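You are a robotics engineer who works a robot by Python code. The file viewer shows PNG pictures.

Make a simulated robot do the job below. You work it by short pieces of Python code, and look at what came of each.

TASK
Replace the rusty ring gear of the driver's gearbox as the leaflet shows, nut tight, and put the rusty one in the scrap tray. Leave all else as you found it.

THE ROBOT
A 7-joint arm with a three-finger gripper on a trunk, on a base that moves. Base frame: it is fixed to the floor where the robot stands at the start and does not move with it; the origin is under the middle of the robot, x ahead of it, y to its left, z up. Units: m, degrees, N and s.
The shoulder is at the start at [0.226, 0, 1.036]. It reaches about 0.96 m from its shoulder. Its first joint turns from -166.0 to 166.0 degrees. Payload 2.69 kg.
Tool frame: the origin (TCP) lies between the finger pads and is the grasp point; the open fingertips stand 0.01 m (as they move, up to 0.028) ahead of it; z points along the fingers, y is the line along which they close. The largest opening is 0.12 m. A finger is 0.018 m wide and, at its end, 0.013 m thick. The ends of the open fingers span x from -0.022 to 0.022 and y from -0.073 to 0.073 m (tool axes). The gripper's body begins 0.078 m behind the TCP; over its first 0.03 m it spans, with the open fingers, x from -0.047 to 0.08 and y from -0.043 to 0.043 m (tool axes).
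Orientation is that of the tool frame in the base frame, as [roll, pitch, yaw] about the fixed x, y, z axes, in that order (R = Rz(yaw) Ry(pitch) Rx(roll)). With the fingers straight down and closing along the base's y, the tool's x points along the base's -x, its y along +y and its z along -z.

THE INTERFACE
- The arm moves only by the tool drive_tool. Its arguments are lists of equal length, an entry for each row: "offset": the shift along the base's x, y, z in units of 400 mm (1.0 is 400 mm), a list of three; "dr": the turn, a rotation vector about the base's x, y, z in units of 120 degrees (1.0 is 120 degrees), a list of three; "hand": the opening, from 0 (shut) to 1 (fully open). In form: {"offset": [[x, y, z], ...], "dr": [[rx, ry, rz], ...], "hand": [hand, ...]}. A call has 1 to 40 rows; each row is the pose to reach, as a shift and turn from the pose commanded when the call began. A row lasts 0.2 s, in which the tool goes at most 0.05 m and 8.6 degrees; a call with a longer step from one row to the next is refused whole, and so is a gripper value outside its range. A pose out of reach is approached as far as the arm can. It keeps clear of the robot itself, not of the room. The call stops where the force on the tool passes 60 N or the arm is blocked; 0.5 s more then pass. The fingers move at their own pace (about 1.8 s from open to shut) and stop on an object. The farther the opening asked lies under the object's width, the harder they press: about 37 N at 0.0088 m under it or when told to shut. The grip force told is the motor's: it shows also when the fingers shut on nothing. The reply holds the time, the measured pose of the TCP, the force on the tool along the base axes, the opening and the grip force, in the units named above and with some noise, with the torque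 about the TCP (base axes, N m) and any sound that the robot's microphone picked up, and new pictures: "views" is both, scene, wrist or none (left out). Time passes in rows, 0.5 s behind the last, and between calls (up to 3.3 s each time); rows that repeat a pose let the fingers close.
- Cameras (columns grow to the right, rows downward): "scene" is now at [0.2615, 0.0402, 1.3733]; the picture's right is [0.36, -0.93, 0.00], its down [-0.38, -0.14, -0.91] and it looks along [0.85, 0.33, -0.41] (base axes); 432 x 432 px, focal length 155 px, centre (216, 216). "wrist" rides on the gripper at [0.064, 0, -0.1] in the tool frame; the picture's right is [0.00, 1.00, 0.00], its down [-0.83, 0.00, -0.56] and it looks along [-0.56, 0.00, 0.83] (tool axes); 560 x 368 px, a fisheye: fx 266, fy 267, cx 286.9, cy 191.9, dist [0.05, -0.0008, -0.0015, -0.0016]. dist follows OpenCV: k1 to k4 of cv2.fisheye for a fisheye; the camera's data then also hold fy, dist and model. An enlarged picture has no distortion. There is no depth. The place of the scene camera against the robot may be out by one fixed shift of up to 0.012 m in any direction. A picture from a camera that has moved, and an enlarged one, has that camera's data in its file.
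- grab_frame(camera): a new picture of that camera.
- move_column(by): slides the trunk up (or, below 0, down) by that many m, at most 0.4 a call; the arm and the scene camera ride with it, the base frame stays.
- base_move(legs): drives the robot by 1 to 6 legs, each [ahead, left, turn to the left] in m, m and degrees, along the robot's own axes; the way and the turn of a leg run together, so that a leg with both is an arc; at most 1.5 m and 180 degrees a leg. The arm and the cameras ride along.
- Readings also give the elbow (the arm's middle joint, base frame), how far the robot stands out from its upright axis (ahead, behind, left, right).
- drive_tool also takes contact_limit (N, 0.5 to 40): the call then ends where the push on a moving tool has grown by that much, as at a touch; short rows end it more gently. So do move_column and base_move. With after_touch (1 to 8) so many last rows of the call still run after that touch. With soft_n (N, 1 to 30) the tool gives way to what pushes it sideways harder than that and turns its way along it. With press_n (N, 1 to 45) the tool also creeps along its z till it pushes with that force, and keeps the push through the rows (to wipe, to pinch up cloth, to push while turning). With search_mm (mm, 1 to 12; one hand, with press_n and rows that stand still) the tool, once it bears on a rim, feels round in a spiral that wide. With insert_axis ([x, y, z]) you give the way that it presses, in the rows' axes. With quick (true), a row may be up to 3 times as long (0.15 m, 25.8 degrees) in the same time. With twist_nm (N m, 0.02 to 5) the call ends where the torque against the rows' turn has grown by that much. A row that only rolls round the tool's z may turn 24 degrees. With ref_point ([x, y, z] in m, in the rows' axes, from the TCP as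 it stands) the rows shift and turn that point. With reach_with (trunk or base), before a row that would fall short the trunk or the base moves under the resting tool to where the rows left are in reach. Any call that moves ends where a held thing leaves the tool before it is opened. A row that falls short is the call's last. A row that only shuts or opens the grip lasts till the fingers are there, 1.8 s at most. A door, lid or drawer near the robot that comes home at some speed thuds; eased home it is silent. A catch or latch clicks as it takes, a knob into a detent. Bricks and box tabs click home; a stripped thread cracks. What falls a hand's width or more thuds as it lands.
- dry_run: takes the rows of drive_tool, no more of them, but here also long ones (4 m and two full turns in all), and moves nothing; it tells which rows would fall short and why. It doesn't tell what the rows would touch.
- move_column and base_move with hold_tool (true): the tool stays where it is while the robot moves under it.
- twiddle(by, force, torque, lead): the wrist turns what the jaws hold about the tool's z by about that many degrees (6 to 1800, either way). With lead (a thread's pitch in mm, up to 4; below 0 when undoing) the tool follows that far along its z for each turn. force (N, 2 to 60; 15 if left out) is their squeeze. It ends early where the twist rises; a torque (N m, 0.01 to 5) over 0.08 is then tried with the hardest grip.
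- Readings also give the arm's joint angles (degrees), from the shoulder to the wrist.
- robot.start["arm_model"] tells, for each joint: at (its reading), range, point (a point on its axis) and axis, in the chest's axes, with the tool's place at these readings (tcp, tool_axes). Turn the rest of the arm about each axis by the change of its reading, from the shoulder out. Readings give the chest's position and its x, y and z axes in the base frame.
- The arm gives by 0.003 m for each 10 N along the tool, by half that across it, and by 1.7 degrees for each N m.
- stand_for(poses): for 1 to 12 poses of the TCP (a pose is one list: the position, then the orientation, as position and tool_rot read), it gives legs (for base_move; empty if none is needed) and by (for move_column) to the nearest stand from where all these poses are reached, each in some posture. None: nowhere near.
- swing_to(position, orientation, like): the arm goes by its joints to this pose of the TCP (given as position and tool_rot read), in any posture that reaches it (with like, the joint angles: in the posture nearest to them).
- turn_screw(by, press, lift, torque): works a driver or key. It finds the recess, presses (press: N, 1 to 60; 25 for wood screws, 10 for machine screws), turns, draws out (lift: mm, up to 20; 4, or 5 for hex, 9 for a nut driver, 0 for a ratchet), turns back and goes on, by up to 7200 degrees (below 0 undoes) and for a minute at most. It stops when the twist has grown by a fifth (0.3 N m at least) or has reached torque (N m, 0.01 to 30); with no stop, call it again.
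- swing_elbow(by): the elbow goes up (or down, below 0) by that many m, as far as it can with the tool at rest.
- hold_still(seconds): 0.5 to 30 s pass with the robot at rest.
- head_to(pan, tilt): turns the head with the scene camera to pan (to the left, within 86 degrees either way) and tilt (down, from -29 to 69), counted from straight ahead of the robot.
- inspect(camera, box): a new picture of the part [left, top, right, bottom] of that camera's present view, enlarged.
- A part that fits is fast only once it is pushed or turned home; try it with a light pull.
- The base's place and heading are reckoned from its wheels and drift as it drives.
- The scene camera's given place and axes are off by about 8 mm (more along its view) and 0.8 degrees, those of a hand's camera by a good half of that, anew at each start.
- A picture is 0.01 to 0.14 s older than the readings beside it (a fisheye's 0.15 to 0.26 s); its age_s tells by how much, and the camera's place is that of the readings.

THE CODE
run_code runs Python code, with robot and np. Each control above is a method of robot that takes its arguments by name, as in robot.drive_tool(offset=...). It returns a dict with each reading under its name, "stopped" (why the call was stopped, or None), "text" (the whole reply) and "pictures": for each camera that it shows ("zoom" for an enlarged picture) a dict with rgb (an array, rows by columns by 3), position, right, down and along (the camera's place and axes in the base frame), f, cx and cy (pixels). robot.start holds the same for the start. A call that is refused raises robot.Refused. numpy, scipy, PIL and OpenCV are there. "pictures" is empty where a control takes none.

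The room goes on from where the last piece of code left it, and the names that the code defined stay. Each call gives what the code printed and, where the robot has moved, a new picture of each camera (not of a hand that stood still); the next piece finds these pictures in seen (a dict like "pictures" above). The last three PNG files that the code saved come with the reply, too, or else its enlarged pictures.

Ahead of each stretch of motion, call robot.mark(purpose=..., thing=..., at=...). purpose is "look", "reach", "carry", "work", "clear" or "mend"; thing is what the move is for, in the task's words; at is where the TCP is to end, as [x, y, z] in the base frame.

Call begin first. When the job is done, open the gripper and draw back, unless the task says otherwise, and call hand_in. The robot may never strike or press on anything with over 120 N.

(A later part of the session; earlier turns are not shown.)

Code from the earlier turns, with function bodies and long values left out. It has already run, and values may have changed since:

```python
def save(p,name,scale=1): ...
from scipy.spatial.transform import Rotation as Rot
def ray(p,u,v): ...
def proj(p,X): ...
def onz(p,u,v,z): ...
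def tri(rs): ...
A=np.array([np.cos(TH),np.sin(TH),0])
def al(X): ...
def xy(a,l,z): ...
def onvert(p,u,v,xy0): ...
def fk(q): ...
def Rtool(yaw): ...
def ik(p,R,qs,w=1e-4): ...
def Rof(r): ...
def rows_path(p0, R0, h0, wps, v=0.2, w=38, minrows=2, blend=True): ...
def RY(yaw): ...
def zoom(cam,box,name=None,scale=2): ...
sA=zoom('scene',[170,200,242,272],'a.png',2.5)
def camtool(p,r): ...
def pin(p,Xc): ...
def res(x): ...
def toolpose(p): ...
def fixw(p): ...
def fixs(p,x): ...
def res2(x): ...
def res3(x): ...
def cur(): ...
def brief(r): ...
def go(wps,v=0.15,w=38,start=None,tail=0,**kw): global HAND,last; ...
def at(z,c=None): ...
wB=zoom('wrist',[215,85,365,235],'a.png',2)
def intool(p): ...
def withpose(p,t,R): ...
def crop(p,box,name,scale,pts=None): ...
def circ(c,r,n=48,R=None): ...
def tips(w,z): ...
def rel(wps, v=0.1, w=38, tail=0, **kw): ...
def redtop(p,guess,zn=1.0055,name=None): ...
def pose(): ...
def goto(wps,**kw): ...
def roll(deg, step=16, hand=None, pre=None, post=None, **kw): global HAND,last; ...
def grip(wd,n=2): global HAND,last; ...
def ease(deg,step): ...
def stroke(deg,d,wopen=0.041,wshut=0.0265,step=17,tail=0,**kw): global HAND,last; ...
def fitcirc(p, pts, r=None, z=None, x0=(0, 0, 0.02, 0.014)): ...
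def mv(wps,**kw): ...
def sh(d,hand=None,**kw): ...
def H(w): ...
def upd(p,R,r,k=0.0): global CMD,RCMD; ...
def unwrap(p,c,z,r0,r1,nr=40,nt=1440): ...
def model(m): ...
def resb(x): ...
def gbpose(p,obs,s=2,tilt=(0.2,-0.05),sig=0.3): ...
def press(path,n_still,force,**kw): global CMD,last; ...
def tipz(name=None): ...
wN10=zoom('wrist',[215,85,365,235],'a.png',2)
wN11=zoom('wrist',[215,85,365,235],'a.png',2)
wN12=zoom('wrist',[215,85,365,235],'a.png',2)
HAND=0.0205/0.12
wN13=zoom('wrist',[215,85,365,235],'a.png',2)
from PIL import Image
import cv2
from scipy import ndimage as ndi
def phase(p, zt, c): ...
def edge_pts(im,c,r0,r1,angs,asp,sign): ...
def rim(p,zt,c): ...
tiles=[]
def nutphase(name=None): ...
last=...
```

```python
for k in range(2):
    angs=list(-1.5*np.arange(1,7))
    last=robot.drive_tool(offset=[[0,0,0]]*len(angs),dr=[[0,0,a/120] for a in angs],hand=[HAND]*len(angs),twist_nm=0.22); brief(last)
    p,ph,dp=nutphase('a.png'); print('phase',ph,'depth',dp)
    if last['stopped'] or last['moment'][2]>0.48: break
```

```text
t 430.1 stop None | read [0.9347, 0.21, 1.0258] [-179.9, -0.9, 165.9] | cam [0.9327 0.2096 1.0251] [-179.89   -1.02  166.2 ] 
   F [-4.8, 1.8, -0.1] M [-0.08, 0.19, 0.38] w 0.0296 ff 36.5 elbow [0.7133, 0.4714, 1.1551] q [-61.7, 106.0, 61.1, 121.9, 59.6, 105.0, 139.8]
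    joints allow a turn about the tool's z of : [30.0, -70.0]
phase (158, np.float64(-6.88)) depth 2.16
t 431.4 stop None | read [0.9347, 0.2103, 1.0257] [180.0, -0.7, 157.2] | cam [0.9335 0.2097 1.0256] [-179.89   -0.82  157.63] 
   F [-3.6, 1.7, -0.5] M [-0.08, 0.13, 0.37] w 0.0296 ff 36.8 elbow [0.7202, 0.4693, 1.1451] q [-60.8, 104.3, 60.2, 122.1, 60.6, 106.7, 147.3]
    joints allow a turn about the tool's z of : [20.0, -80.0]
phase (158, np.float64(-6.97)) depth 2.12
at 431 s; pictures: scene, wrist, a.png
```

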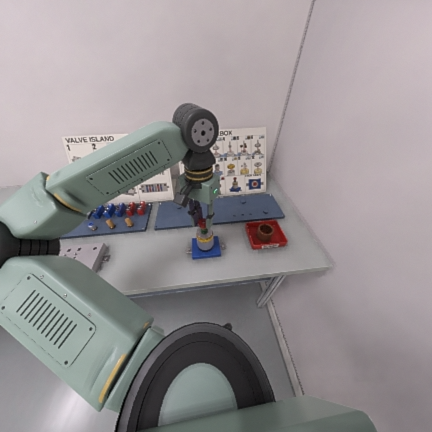

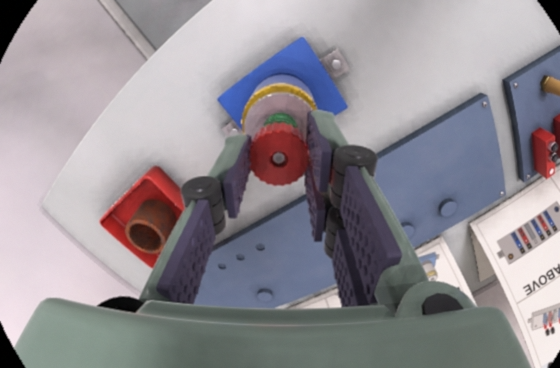

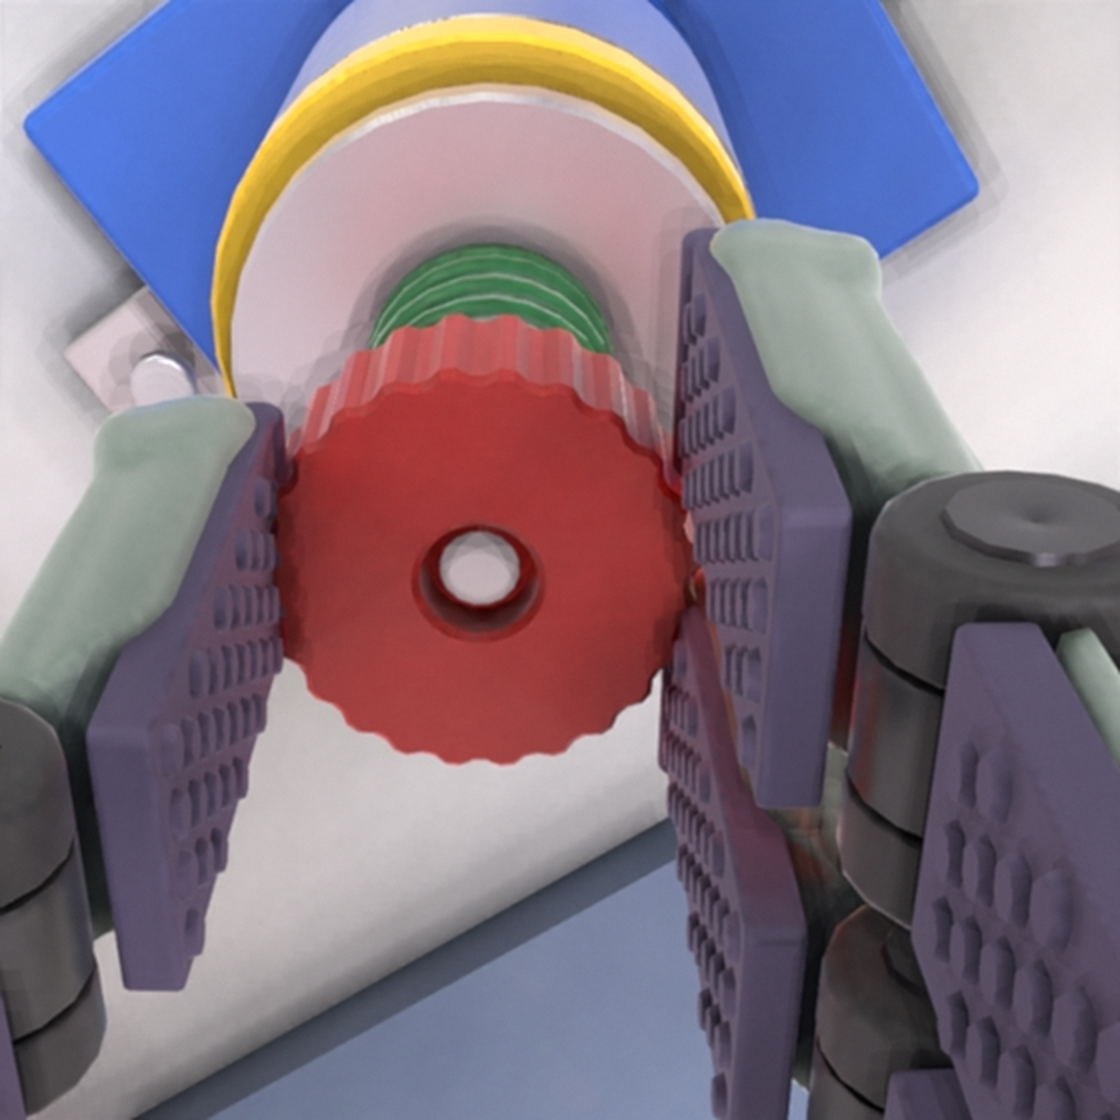

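```python
angs=list(-1.5*np.arange(1,11))
last=robot.drive_tool(offset=[[0,0,0]]*len(angs),dr=[[0,0,a/120] for a in angs],hand=[HAND]*len(angs),twist_nm=0.2); brief(last)
p,ph,dp=nutphase('a.png'); print('phase',ph,'depth',dp)
s21=zoom('scene',[187,208,223,244],'c.png',2)
```

```text
t 433.7 stop None | read [0.9345, 0.2102, 1.0247] [-180.0, -0.9, 142.0] | cam [0.9334 0.2096 1.025 ] [179.97  -1.05 142.11] 
   F [-3.4, 1.6, 0.0] M [0.02, 0.23, 0.45] w 0.0296 ff 36.6 elbow [0.7161, 0.4692, 1.1474] q [-60.9, 104.8, 60.4, 122.1, 60.5, 106.5, 162.9]
    joints allow a turn about the tool's z of : [10.0, -70.0]
phase (158, np.float64(7.1)) depth 2.1
at 434 s; pictures: scene, wrist, a.png, c.png
```

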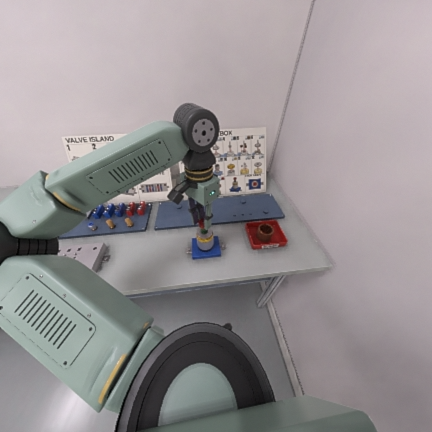

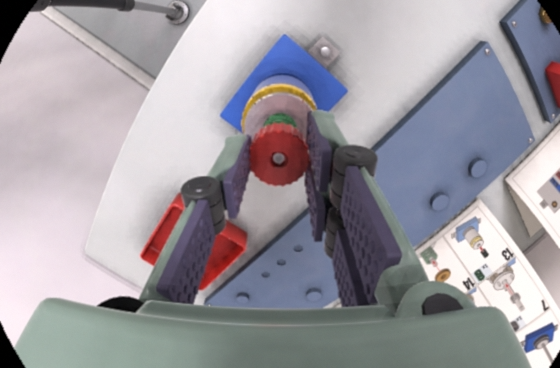

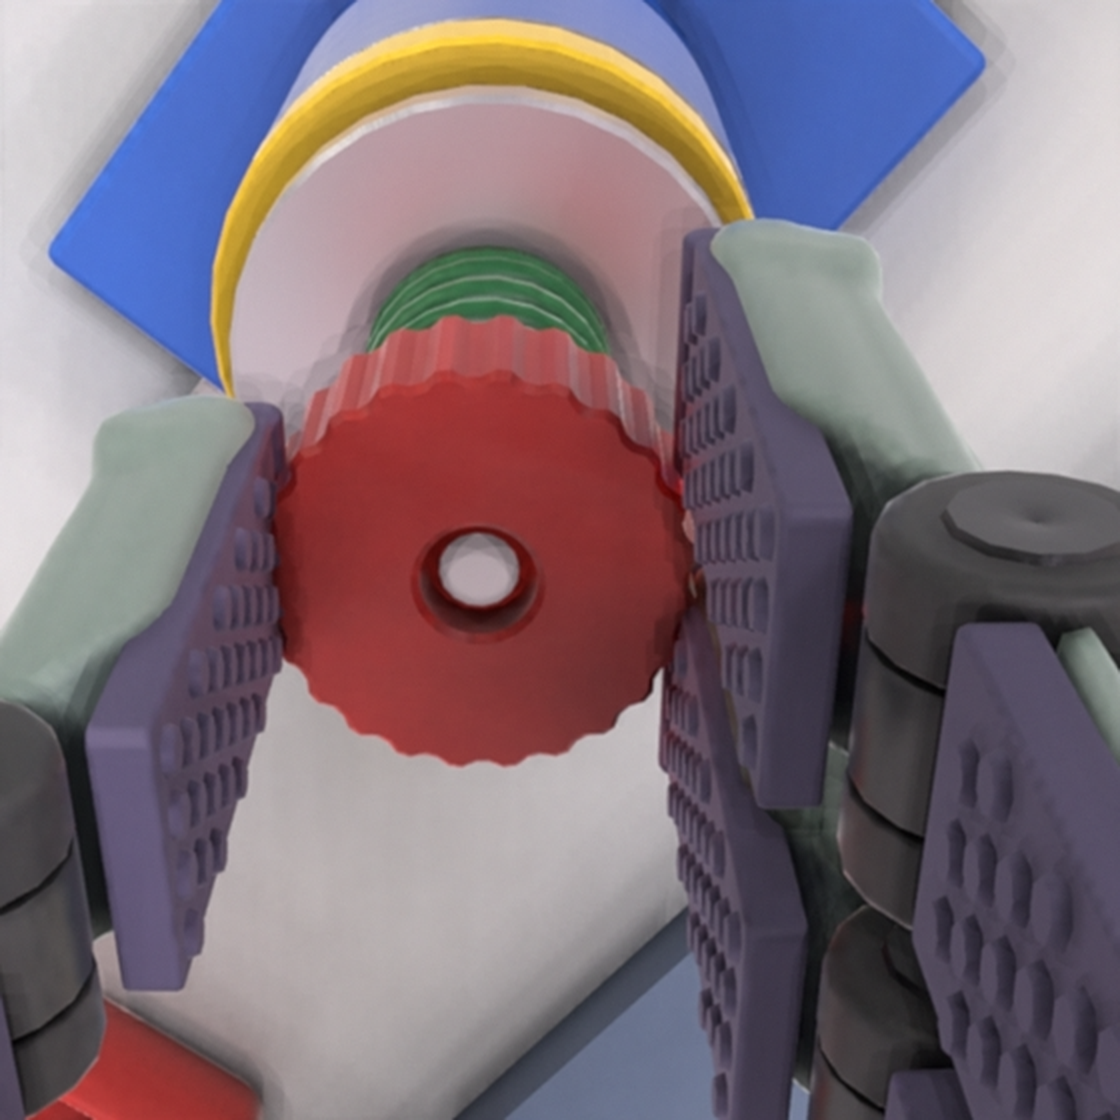

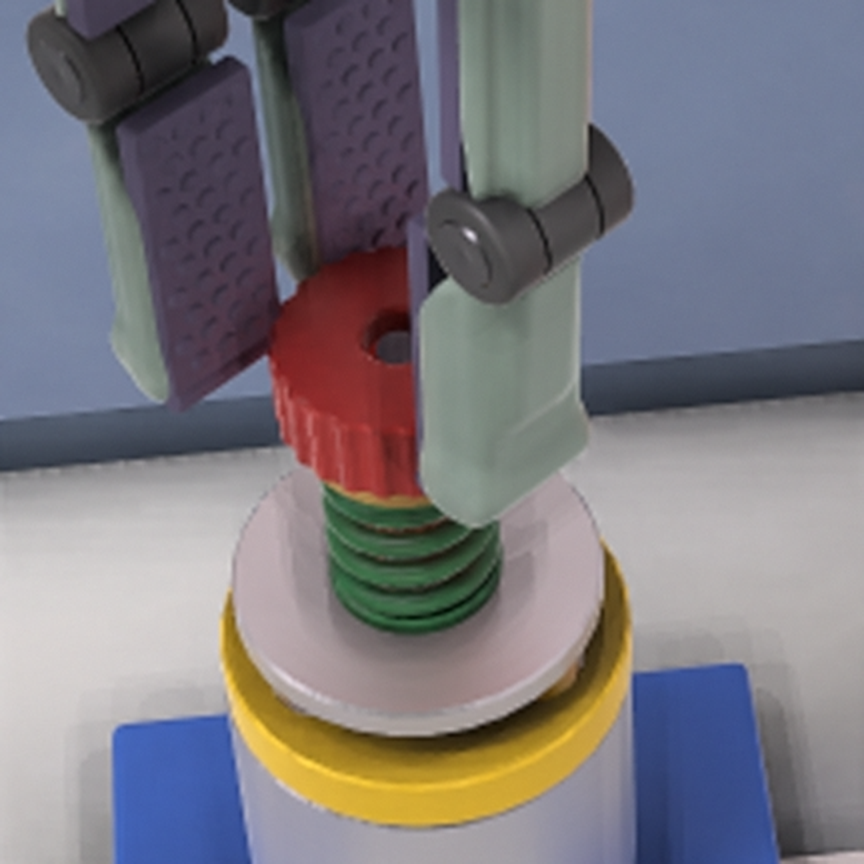

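```python
CMD=np.array(last['position']); RCMD=Rot.from_euler('xyz',last['tool_rot'],degrees=True)
end=CMD+np.array([0,0,0.14])-0.03*A
robot.mark(purpose='clear',thing='nut',at=end.round(3).tolist())
grip(0.05,1)
r=mv([(CMD+np.array([0,0,0.035]),RCMD,H(0.06)),(end,RY(-166.4),H(0.08))],v=0.15)
sF=zoom('scene',[187,218,223,254],'a.png',2)
wF=zoom('wrist',[225,55,345,175],'b.png',2)
sG=zoom('scene',[150,170,300,280],'c.png',2)
```

```text
t 434.4 stop None | read [0.9366, 0.2097, 1.0258] [180.0, -0.5, 141.1] | cam [0.9339 0.2106 1.0249] [179.9   -0.66 141.38] 
   F [-0.5, 0.3, 0.2] M [0.01, -0.01, -0.01] w 0.0497 ff 0.1 elbow [0.717, 0.471, 1.1482] q [-60.9, 104.5, 60.2, 122.1, 60.9, 106.4, 163.6]
    mean force : [-0.89, 0.47, 0.04]
    joints allow a turn about the tool's z of : [10.0, -70.0]
t 436.9 stop None | read [0.9069, 0.2021, 1.1666] [179.9, 0.6, -167.4] | cam [0.9049 0.2012 1.167 ] [-179.97    0.42 -167.15] 
   F [0.2, -0.4, -0.1] M [-0.04, -0.01, 0.0] w 0.0791 ff 0.0 elbow [0.6709, 0.4303, 1.2472] q [-67.0, 122.5, 49.3, 108.1, 43.6, 110.6, 119.0]
    joints allow a turn about the tool's z of : [50.0, 0.0]
at 437 s; pictures: scene, wrist, a.png, b.png, c.png
```

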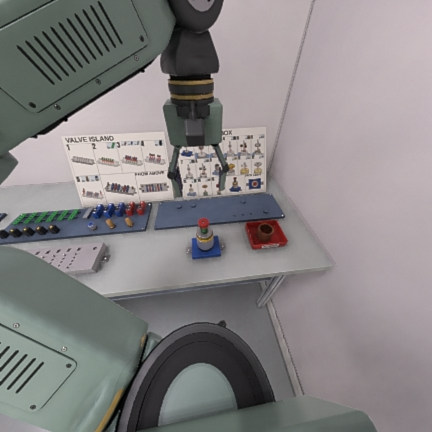

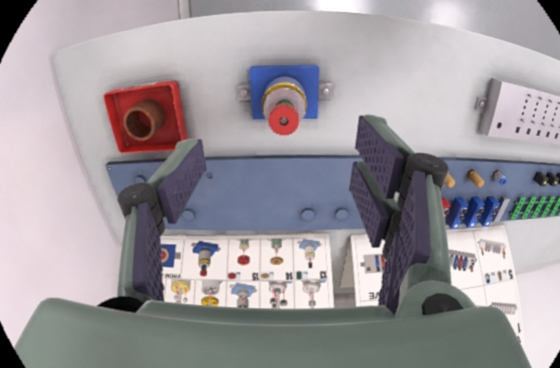

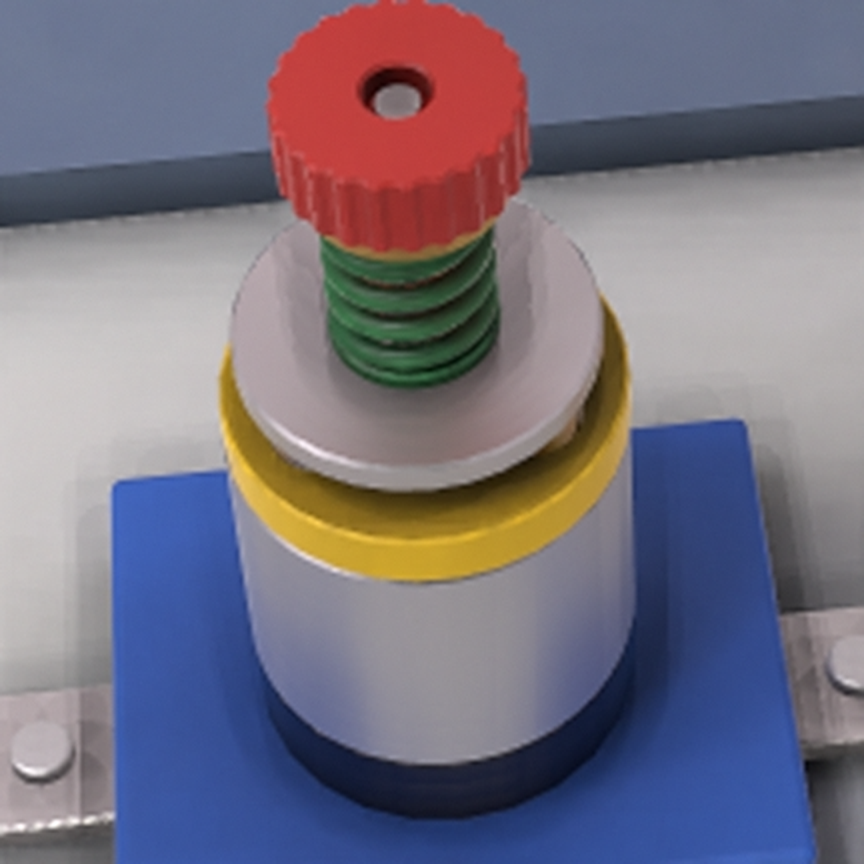

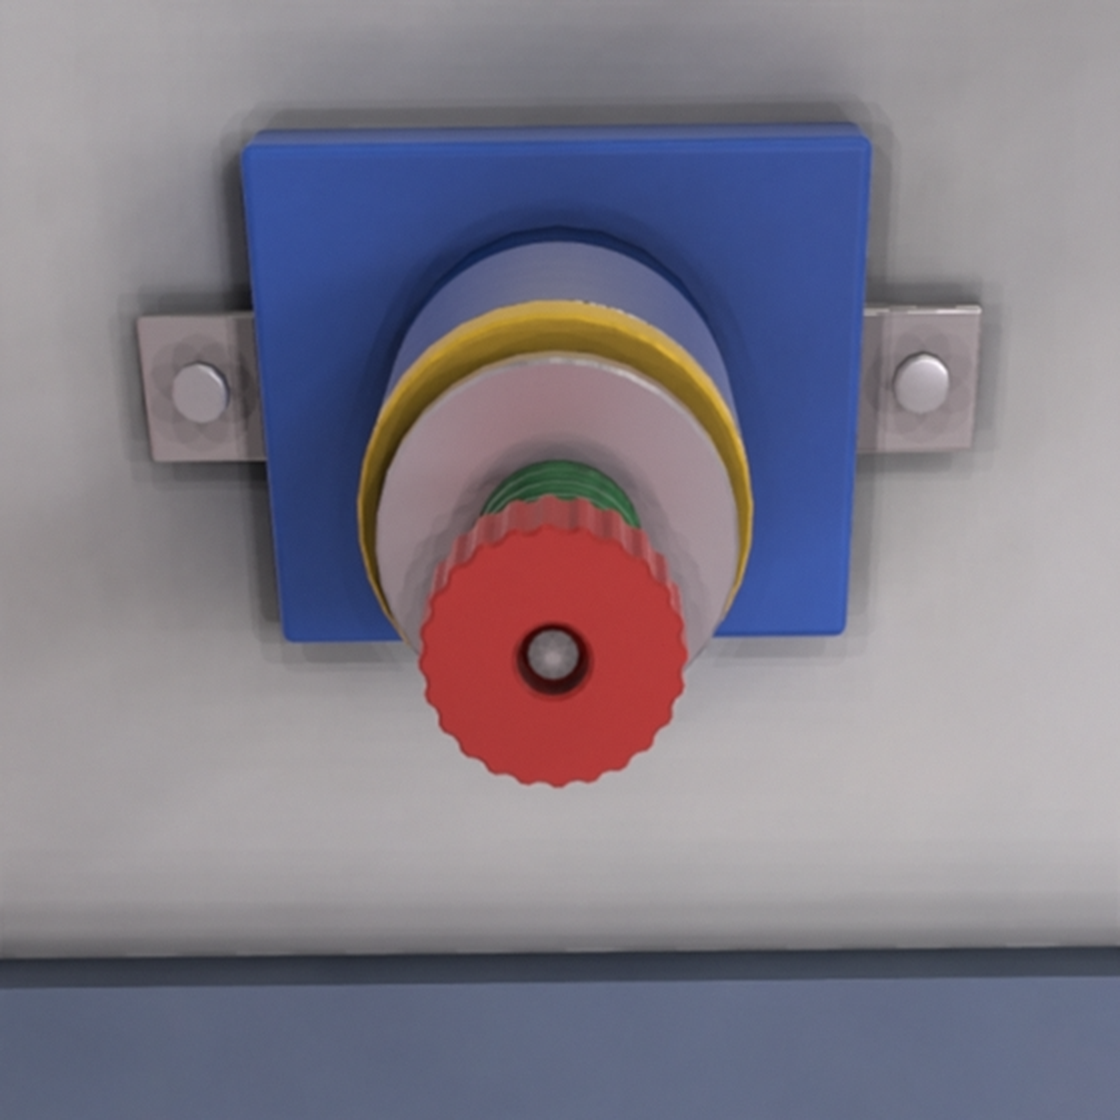

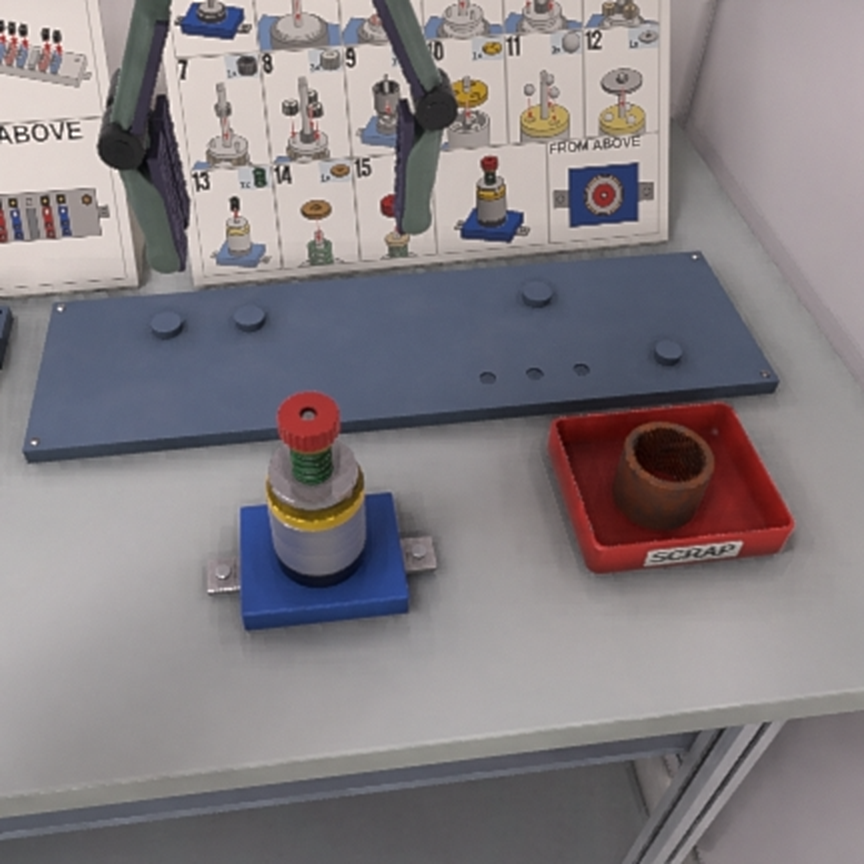

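```python
sF2=zoom('scene',[170,200,242,272])
a=cv2.resize(sA['rgb'],None,fx=2,fy=2,interpolation=cv2.INTER_CUBIC); b=cv2.resize(sF2['rgb'],None,fx=2,fy=2,interpolation=cv2.INTER_CUBIC)
Image.fromarray(np.hstack([a[150:780,170:700],b[150:780,170:700]])).save('a.png')
zoom('scene',[197,234,215,252],'b.png',2)
zoom('scene',[0,120,200,320],'c.png',2); None
```

```text
at 437 s; pictures: a.png, b.png, c.png
```

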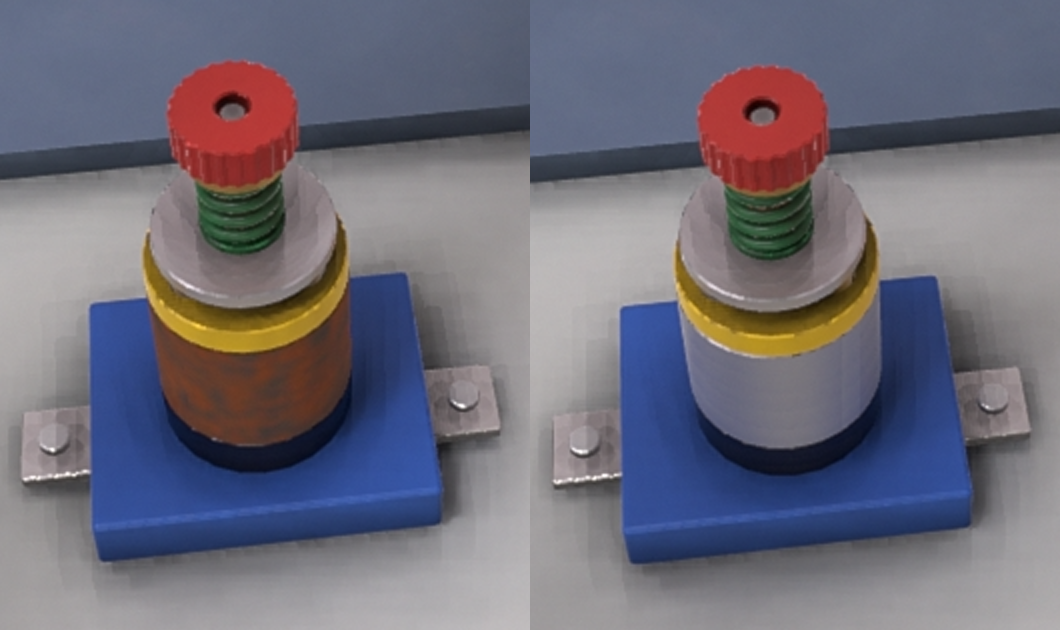

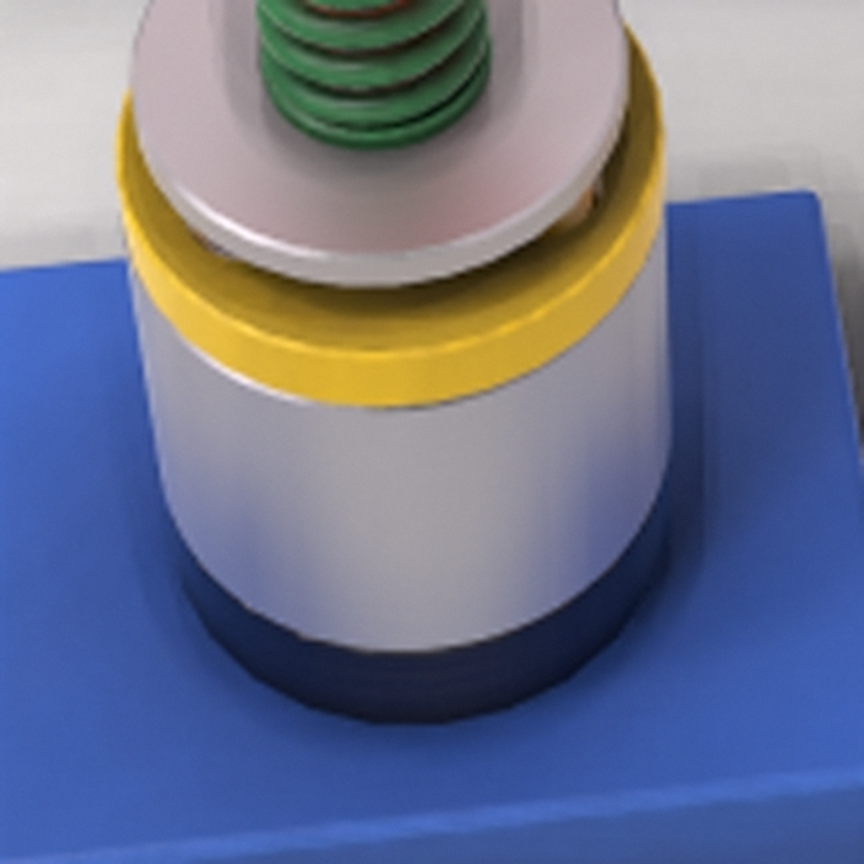

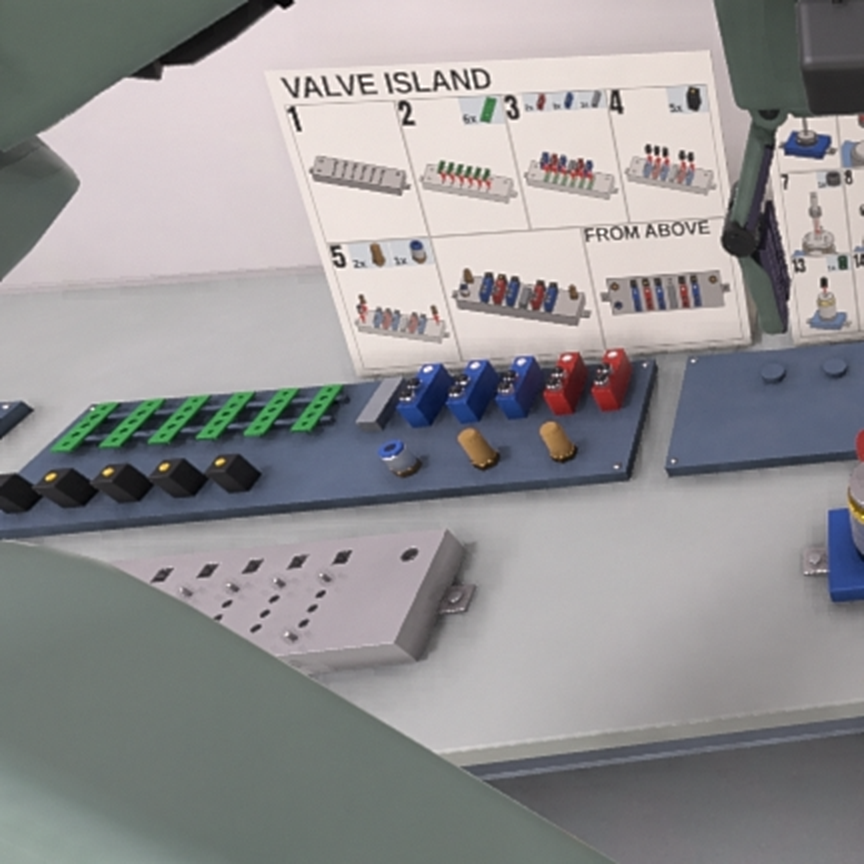

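Request:
hand_in()

```text
Handed in.
```

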